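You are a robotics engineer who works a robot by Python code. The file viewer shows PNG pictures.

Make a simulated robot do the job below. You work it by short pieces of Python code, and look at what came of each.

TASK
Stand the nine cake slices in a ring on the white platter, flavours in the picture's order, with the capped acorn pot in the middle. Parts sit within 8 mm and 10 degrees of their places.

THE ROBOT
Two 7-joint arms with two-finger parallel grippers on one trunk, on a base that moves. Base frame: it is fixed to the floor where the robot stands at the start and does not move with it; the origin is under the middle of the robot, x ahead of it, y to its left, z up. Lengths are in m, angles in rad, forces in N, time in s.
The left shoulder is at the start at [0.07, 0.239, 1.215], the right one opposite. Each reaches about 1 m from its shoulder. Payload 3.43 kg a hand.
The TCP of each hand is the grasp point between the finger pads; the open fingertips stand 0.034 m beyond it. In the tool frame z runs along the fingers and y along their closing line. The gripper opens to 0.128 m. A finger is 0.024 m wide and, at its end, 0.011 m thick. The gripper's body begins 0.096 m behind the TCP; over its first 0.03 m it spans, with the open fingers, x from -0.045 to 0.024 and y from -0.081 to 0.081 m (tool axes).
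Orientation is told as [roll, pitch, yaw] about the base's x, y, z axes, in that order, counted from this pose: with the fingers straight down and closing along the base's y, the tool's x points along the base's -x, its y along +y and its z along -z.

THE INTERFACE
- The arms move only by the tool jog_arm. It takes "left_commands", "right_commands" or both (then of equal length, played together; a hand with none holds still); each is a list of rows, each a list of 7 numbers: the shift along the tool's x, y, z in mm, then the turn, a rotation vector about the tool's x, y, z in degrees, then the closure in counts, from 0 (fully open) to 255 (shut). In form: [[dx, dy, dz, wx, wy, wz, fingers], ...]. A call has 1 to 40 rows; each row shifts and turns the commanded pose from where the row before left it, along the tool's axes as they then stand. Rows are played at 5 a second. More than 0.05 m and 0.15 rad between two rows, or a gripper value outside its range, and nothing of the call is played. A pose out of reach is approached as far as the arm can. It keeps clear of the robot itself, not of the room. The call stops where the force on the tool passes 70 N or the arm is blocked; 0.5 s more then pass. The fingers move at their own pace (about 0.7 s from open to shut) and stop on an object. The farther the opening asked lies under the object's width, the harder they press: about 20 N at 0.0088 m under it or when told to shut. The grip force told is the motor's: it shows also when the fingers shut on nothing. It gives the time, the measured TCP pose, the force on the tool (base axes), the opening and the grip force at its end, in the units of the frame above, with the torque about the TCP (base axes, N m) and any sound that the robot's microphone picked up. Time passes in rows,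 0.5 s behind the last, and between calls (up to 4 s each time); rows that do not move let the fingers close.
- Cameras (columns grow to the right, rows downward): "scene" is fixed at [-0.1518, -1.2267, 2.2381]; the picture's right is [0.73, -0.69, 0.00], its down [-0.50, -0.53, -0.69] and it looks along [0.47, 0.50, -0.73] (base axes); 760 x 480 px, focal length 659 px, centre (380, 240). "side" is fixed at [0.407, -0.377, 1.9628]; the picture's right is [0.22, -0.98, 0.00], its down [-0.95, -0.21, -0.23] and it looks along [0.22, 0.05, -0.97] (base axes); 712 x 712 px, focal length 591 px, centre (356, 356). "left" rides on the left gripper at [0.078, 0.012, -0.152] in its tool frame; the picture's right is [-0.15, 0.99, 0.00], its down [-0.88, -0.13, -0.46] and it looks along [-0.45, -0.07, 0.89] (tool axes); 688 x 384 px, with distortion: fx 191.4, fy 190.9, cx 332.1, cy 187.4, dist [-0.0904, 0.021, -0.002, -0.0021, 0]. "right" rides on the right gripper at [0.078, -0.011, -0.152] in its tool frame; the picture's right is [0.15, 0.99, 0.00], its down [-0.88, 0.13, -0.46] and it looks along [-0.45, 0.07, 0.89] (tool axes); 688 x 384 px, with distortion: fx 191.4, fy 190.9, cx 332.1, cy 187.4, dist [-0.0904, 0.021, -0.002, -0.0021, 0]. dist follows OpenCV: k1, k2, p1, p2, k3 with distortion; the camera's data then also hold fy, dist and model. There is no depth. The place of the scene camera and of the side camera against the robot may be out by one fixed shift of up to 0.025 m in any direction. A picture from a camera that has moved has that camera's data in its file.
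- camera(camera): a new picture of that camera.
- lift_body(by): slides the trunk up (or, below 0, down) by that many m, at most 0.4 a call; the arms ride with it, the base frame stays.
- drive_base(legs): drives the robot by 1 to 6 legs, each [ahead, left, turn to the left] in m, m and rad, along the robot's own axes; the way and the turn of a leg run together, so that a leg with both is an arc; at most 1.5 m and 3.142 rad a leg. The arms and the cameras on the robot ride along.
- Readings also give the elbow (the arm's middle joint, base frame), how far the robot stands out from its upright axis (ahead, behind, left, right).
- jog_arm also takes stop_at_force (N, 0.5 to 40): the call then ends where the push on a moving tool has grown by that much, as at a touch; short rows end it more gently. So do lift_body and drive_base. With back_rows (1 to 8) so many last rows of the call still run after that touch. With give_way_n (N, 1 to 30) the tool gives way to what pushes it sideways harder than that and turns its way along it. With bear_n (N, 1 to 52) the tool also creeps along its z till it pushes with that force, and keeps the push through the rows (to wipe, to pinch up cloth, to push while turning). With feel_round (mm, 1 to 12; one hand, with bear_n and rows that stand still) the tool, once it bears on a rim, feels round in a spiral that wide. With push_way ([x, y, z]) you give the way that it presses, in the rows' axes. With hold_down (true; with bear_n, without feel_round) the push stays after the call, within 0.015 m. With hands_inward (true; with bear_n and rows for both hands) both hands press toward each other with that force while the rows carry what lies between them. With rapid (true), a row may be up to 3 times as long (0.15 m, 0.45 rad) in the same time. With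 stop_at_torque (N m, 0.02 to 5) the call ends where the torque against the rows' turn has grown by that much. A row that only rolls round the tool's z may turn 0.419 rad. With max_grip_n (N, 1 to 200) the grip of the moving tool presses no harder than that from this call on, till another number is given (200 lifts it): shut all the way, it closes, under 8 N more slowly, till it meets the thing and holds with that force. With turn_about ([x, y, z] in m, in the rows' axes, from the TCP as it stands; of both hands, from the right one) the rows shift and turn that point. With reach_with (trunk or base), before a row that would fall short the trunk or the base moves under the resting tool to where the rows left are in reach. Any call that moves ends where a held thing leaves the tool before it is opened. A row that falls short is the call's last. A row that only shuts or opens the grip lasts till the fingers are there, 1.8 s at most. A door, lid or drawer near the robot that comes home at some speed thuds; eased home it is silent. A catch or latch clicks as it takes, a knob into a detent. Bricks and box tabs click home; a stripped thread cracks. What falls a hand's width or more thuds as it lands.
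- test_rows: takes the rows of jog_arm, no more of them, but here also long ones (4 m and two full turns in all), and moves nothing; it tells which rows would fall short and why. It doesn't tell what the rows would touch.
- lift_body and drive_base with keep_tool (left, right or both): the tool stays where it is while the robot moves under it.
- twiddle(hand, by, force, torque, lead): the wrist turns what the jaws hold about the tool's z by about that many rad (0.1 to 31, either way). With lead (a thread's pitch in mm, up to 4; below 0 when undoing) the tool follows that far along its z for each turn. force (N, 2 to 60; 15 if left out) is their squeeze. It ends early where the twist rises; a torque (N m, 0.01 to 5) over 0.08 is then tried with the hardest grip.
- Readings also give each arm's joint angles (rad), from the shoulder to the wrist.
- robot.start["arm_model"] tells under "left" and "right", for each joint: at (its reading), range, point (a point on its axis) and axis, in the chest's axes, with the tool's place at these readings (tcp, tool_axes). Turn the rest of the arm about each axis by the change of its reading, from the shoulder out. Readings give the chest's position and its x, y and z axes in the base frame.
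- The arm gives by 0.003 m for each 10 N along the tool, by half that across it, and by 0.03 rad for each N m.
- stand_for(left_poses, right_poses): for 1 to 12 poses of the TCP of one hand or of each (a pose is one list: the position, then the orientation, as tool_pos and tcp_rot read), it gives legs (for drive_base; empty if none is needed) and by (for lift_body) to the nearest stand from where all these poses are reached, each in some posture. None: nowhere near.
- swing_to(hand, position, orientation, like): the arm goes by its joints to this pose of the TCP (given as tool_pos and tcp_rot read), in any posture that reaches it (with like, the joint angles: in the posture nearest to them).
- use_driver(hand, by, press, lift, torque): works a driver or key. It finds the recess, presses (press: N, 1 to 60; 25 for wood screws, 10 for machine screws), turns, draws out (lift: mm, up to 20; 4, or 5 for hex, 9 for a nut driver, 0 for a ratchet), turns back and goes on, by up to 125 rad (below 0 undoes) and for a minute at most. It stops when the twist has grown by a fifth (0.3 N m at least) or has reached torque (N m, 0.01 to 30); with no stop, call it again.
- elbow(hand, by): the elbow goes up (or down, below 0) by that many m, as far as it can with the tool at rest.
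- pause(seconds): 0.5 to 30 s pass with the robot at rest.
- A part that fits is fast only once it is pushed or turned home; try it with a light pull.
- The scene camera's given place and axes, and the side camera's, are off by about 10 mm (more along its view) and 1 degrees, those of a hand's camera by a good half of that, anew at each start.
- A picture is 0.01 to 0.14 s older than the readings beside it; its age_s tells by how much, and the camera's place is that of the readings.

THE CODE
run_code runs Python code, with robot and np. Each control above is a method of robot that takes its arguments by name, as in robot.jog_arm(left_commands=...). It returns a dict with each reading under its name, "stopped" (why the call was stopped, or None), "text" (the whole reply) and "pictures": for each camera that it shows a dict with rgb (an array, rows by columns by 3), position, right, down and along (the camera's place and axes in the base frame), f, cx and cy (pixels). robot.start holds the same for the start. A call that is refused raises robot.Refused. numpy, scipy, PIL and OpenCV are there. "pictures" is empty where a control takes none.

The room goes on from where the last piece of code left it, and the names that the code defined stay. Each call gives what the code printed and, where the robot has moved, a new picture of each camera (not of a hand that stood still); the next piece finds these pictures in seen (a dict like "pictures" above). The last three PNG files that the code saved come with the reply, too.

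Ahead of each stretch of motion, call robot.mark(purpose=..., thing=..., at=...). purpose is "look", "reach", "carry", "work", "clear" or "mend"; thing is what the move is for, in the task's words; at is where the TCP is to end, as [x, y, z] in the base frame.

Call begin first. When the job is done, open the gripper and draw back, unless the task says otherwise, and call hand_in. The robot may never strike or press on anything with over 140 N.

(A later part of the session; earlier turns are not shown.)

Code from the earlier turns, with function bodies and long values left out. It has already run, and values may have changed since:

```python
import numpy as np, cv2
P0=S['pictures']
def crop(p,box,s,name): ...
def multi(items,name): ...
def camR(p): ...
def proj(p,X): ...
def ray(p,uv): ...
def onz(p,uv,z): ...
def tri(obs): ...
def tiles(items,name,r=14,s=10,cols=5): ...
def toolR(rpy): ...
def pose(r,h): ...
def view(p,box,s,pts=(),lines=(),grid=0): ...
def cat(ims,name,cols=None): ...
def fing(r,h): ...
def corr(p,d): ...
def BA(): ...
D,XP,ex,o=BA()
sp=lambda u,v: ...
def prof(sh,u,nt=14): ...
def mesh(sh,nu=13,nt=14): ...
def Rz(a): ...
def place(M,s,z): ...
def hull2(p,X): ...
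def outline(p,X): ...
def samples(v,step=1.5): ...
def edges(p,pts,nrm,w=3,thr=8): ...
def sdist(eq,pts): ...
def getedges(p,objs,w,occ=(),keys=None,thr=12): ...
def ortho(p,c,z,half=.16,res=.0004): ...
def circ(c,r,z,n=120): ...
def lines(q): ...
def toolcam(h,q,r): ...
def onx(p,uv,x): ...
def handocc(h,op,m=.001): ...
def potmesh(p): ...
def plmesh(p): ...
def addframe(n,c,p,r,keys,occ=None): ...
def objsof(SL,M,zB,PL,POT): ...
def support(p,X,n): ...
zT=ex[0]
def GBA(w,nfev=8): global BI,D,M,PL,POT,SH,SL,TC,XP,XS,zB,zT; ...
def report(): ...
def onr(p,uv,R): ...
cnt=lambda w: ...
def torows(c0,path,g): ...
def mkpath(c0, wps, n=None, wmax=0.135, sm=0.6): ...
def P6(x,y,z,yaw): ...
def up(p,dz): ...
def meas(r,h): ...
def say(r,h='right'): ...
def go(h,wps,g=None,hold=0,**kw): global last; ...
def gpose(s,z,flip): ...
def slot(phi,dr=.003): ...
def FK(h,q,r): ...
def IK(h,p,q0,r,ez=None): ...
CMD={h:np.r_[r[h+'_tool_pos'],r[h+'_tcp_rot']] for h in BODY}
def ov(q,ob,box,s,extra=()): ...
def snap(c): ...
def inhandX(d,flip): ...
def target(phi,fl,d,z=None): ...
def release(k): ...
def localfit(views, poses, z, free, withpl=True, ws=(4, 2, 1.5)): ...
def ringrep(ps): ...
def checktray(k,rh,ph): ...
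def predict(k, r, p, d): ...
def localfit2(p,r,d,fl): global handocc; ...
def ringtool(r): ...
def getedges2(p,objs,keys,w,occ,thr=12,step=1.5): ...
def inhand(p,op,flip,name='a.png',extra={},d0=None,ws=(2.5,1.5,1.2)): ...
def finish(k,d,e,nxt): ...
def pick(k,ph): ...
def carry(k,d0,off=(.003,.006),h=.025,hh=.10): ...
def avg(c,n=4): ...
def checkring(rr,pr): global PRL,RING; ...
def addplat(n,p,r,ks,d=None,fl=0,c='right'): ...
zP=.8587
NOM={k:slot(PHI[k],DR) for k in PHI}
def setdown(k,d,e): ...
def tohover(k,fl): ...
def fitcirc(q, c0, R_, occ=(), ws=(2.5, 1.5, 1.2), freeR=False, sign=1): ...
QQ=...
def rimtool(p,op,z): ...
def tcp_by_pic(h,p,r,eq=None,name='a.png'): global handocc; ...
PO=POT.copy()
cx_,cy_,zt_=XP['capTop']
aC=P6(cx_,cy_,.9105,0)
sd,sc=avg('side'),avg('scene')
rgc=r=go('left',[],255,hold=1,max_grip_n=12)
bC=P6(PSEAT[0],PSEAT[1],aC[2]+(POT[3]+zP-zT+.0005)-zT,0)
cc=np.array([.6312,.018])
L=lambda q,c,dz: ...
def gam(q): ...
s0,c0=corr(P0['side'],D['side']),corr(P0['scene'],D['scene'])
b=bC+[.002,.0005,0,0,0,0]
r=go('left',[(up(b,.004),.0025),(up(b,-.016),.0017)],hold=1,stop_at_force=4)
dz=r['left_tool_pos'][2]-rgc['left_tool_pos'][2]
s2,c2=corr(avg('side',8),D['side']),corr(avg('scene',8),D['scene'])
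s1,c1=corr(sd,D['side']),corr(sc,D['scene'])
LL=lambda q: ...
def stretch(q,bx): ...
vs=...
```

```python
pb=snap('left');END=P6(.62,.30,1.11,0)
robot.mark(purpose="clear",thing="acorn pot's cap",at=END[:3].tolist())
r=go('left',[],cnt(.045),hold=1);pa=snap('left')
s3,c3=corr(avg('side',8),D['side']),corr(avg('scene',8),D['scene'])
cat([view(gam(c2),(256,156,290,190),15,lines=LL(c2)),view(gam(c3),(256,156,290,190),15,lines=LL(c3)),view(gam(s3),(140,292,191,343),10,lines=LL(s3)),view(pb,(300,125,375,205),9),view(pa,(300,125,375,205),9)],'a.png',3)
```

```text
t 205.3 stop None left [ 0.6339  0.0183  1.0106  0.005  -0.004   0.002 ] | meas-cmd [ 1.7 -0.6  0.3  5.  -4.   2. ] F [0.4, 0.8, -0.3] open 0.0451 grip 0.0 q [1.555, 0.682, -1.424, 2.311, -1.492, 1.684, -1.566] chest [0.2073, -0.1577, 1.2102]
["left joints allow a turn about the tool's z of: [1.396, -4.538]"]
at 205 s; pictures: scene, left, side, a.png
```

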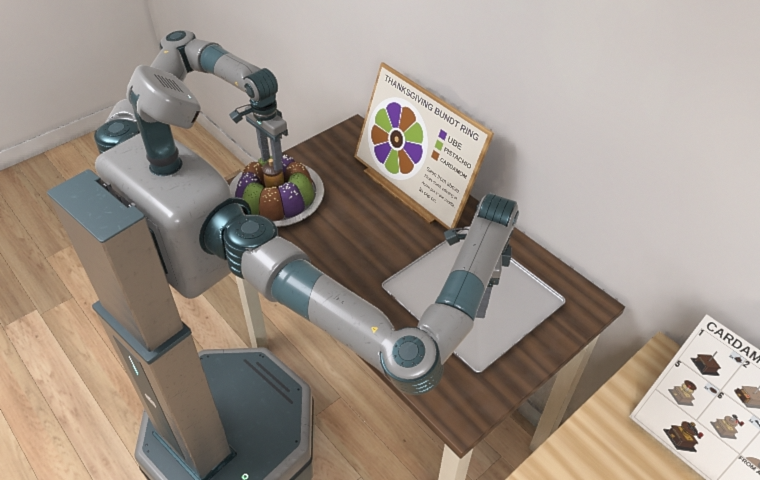

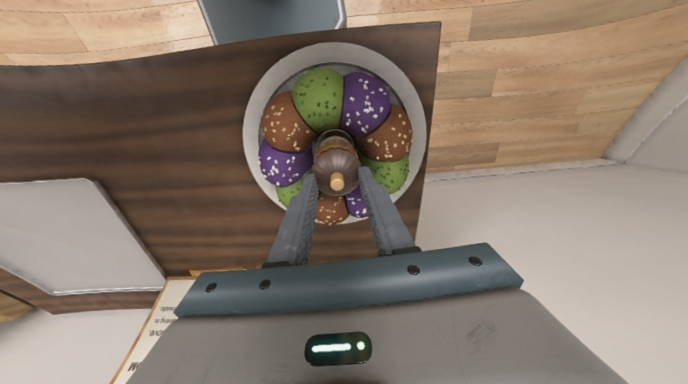

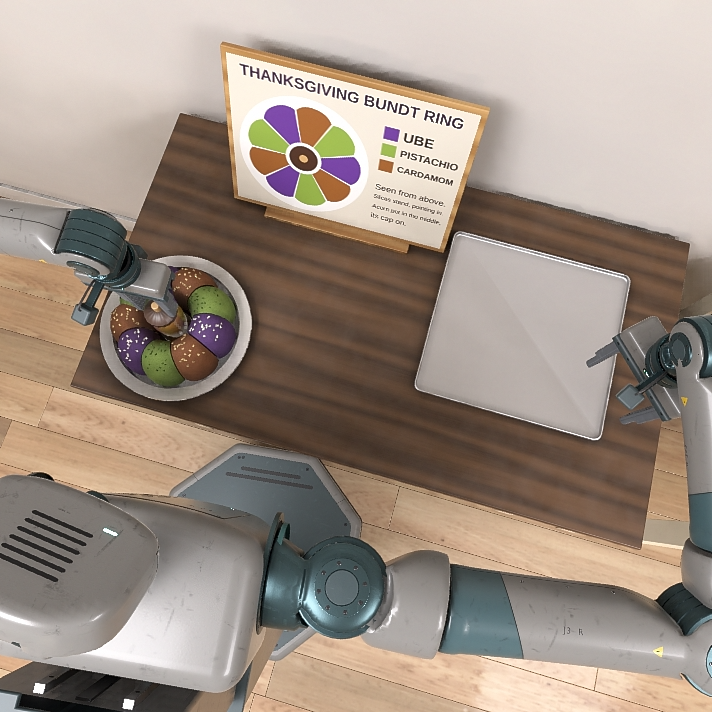

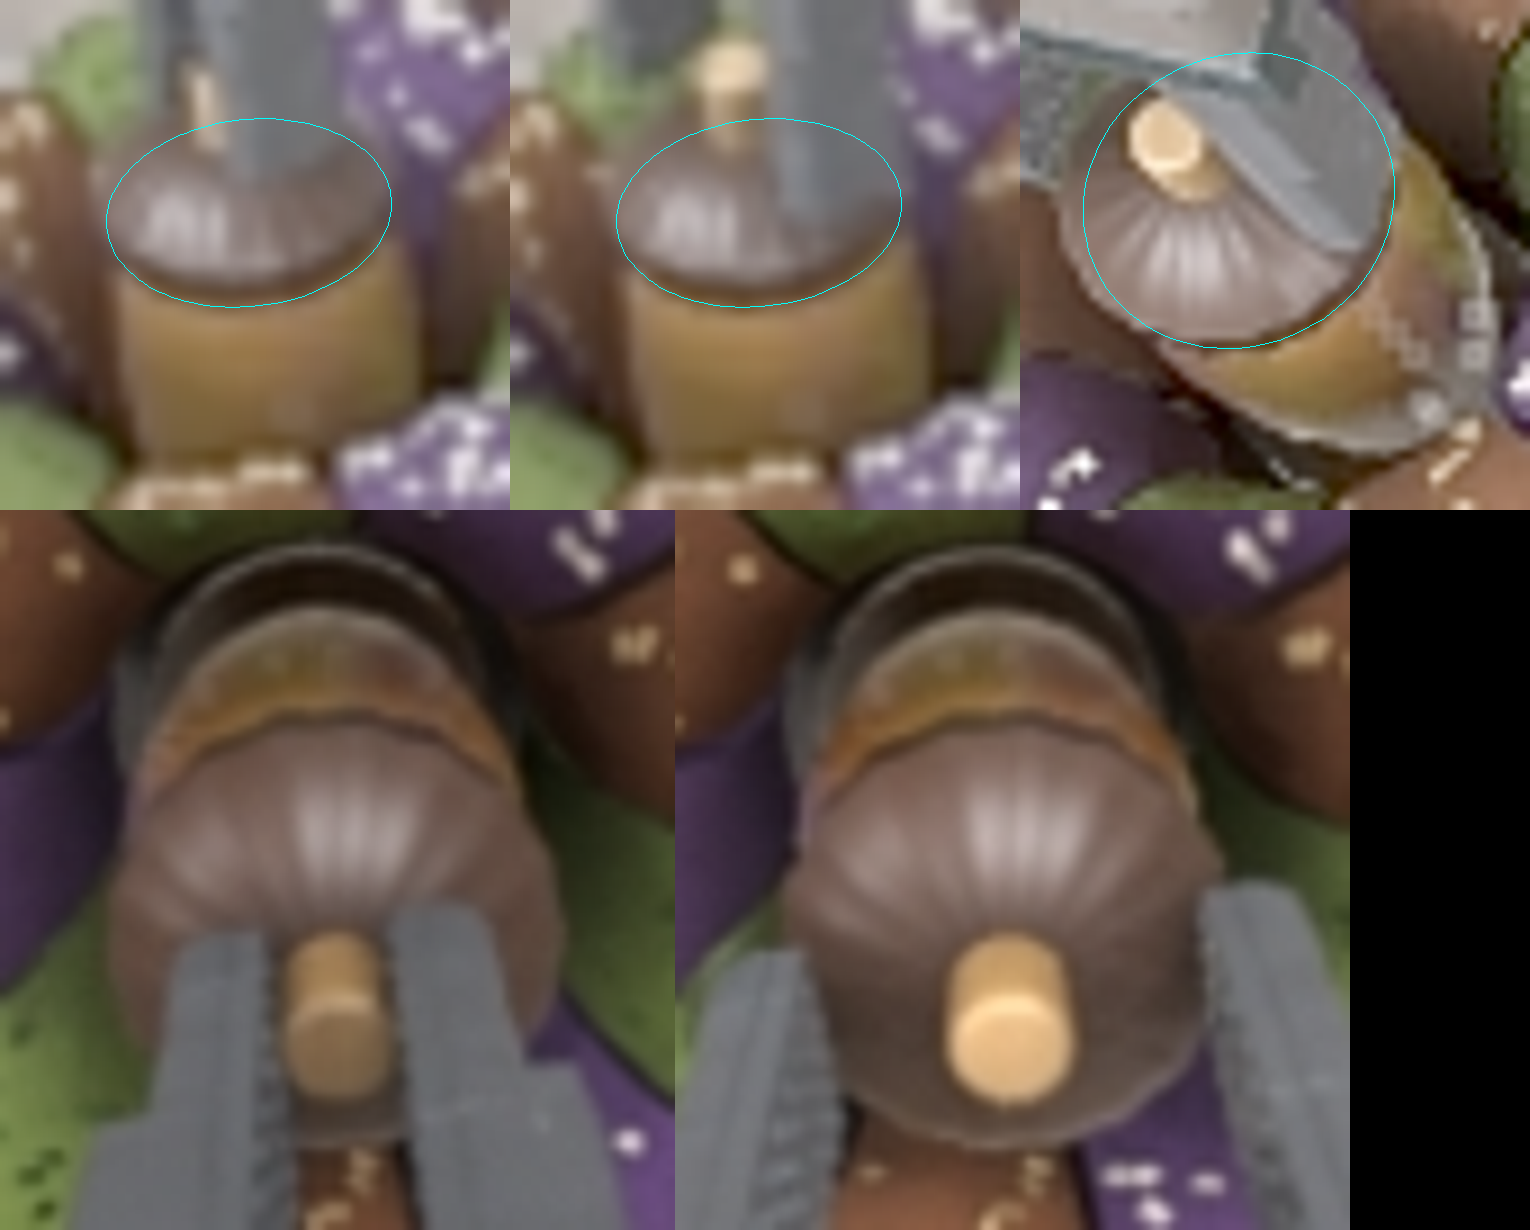

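```python
END=P6(.62,.33,1.07,0);robot.mark(purpose="clear",thing="acorn pot's cap",at=END[:3].tolist())
r=go('left',[(up(CMD['left'],.045),.018),(END,.04)],0.)
pf=snap('left');sf,cf=avg('side',6),avg('scene',6)
Pw=PO.copy();Pw[:2]=cc;Pw[2:4]+=zP-zT;PX=np.vstack([potmesh(Pw),circ(cc,.03,.961),circ(cc,.008,.99)])
ge0=getedges2
getedges2=lambda p,objs,keys,w,occ,thr=12,step=1.5:ge0(p,objs,keys,w,list(occ)+[hull2(p,PX)[1]],thr,step)
ps,qs,ob=localfit([('left',pf,r['left_opening']),('side',sf,None),('scene',cf,None)],NOM,zP,list(NOM),ws=(2.5,1.5,1.2));ringrep(ps)
getedges2=ge0
cat([ov(qs[1],ob,(95,250,255,405),5),view(qs[1],(95,250,255,405),5)],'a.png')
u=proj(qs[0],[*cc,.93])[0].astype(int)
cat([view(qs[0],(u[0]-85,u[1]-85,u[0]+115,u[1]+75),4.5),view(qs[2],(220,145,335,235),7)],'b.png')
u=proj(qs[0],[*cc,.96])[0].astype(int);bx=(u[0]-35,u[1]-28,u[0]+35,u[1]+28)
cat([view(gam(qs[0]),bx,11),view(gam(qs[0]),bx,11,lines=LL(qs[0])+[proj(qs[0],circ(cc,.007,.9893))])],'c.png')
```

```text
t 209.1 stop None left [0.6202 0.3303 1.0709 0.003  0.     0.    ] | meas-cmd [0.2 0.3 0.9 3.  0.  0. ] F [-0.2, -0.1, -0.7] open 0.1282 grip 0.1 q [1.541, 1.384, -1.246, 2.105, -1.426, 1.827, -2.459] chest [0.2059, -0.1559, 1.2096]
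["left joints allow a turn about the tool's z of: [0.524, -5.411]"]
U3 radial out 2.1 lateral 0.6 mm, turn -0.0 deg
P3 radial out 2.3 lateral -0.5 mm, turn -0.0 deg
C2 radial out 1.9 lateral 0.1 mm, turn 2.9 deg
U1 radial out 1.8 lateral 0.7 mm, turn 0.2 deg
P1 radial out 2.6 lateral -0.6 mm, turn 0.0 deg
C3 radial out 3.0 lateral 0.3 mm, turn 0.3 deg
U2 radial out 2.3 lateral 0.5 mm, turn 0.2 deg
P2 radial out 2.4 lateral 0.5 mm, turn 0.2 deg
C1 radial out 2.4 lateral -1.5 mm, turn 1.0 deg
at 209 s; pictures: scene, left, side, a.png, b.png, c.png
```

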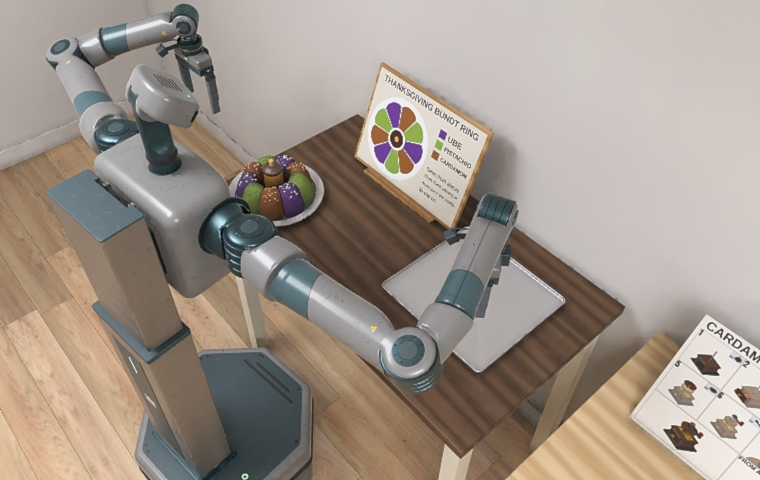

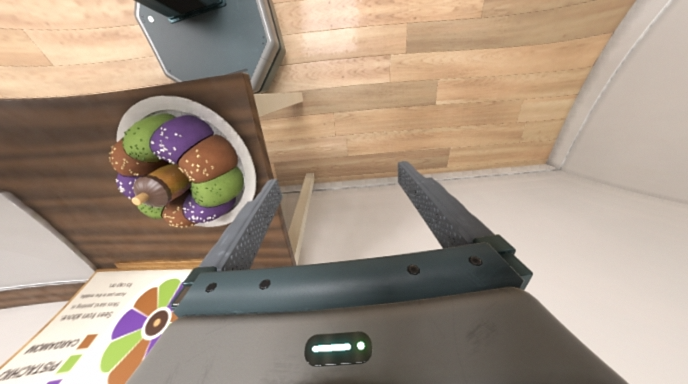

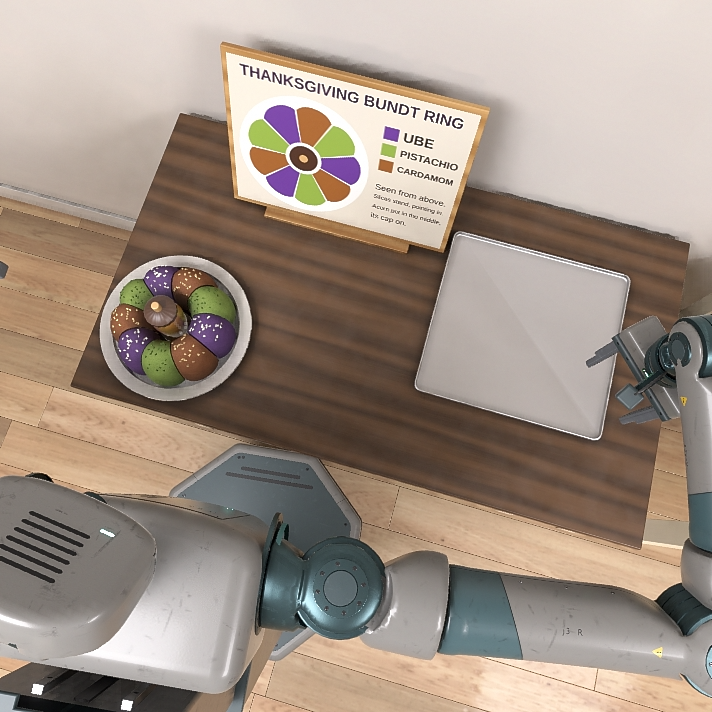

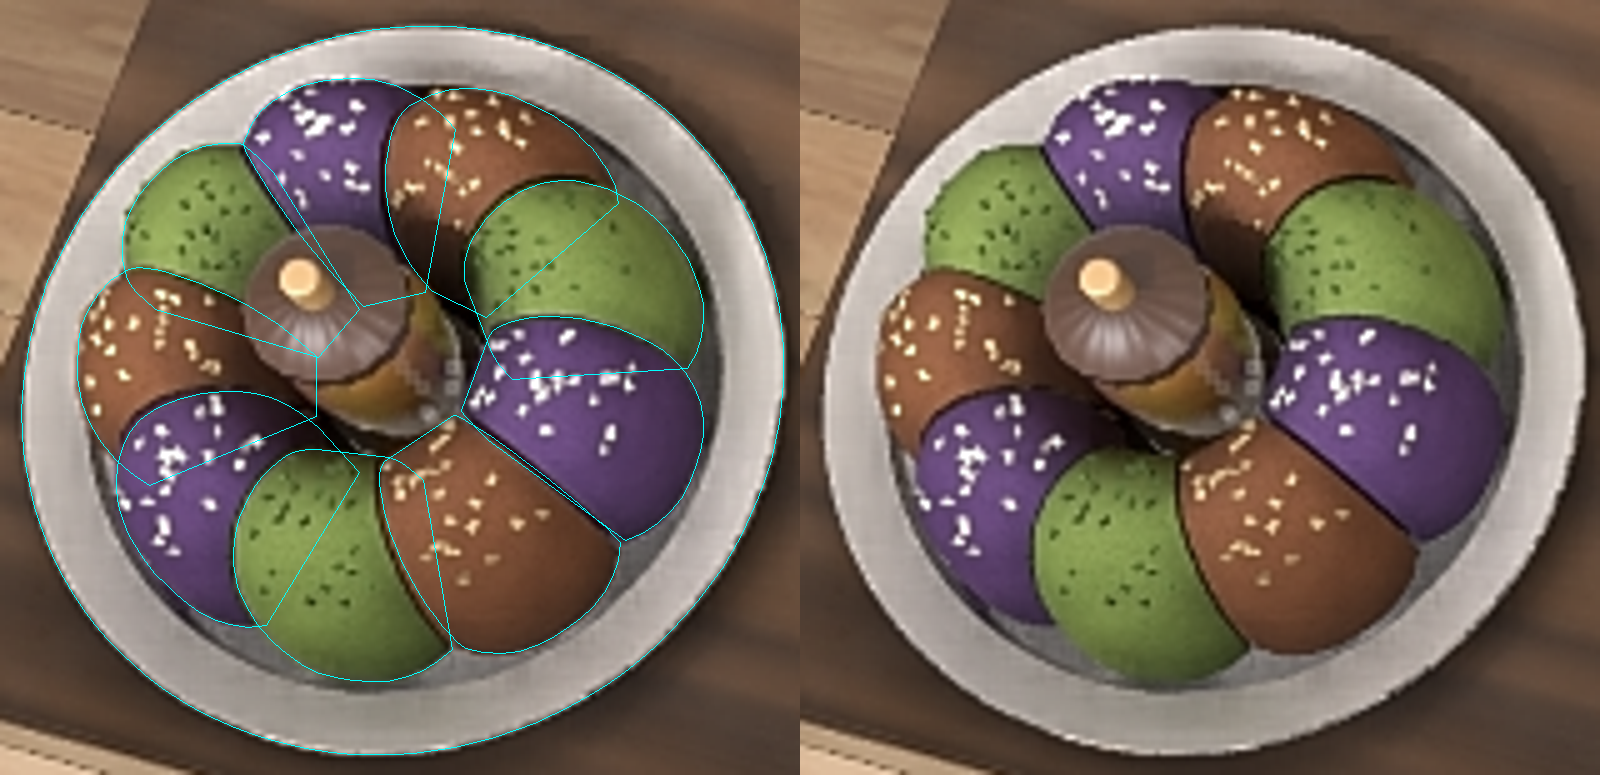

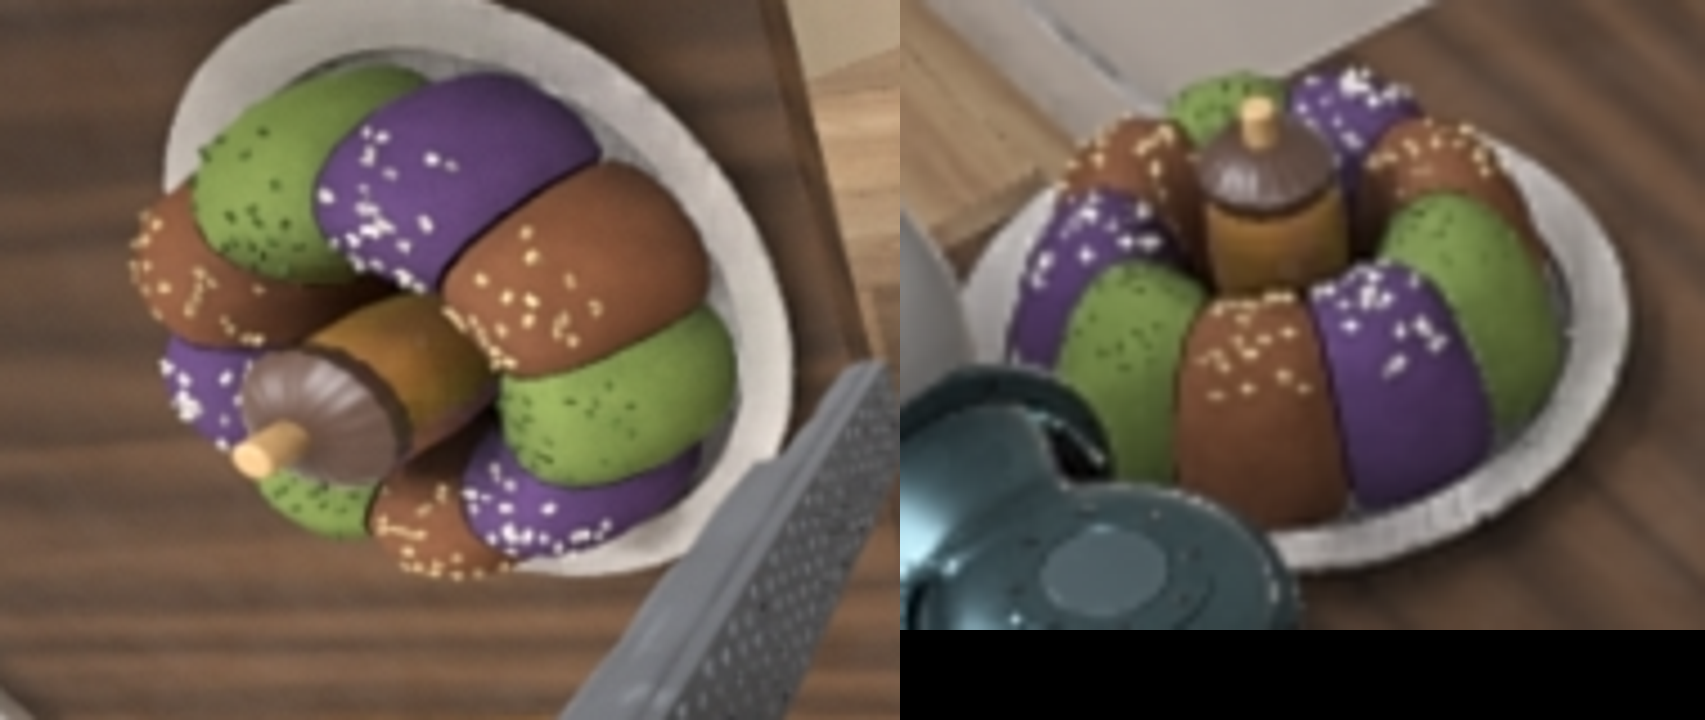

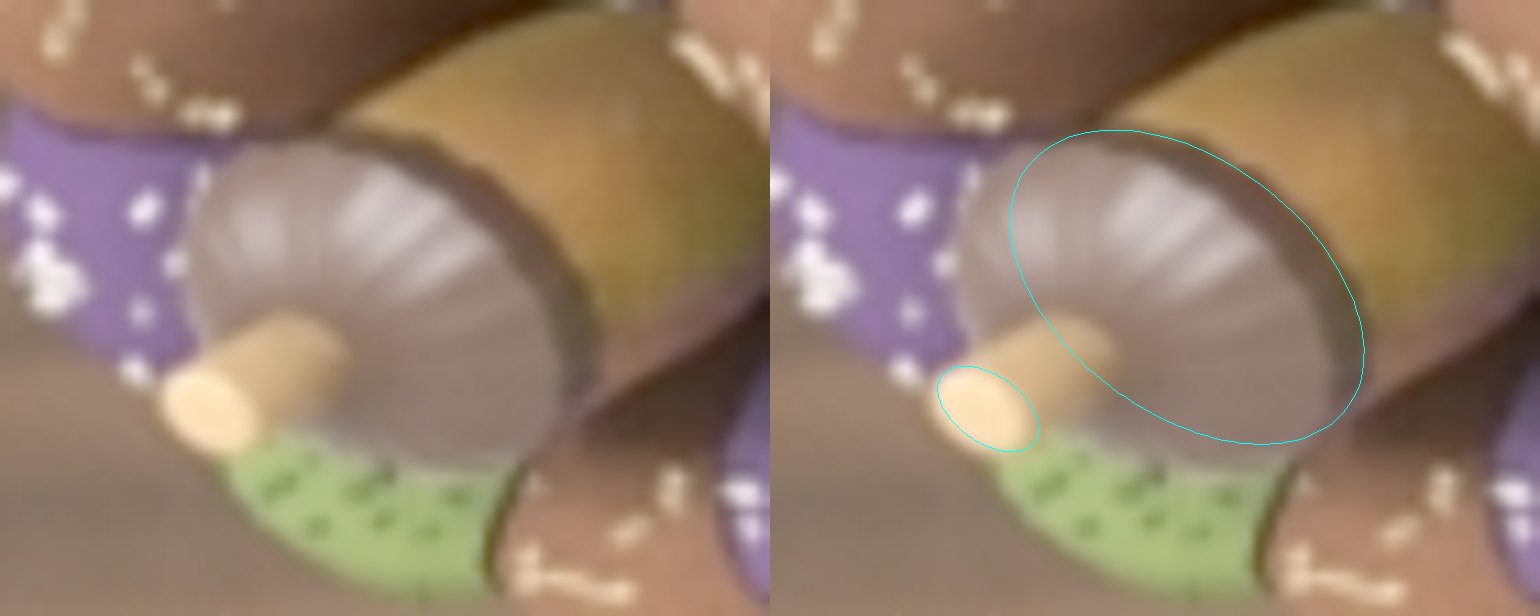

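Request:
hand_in()

```text
Handed in.
```

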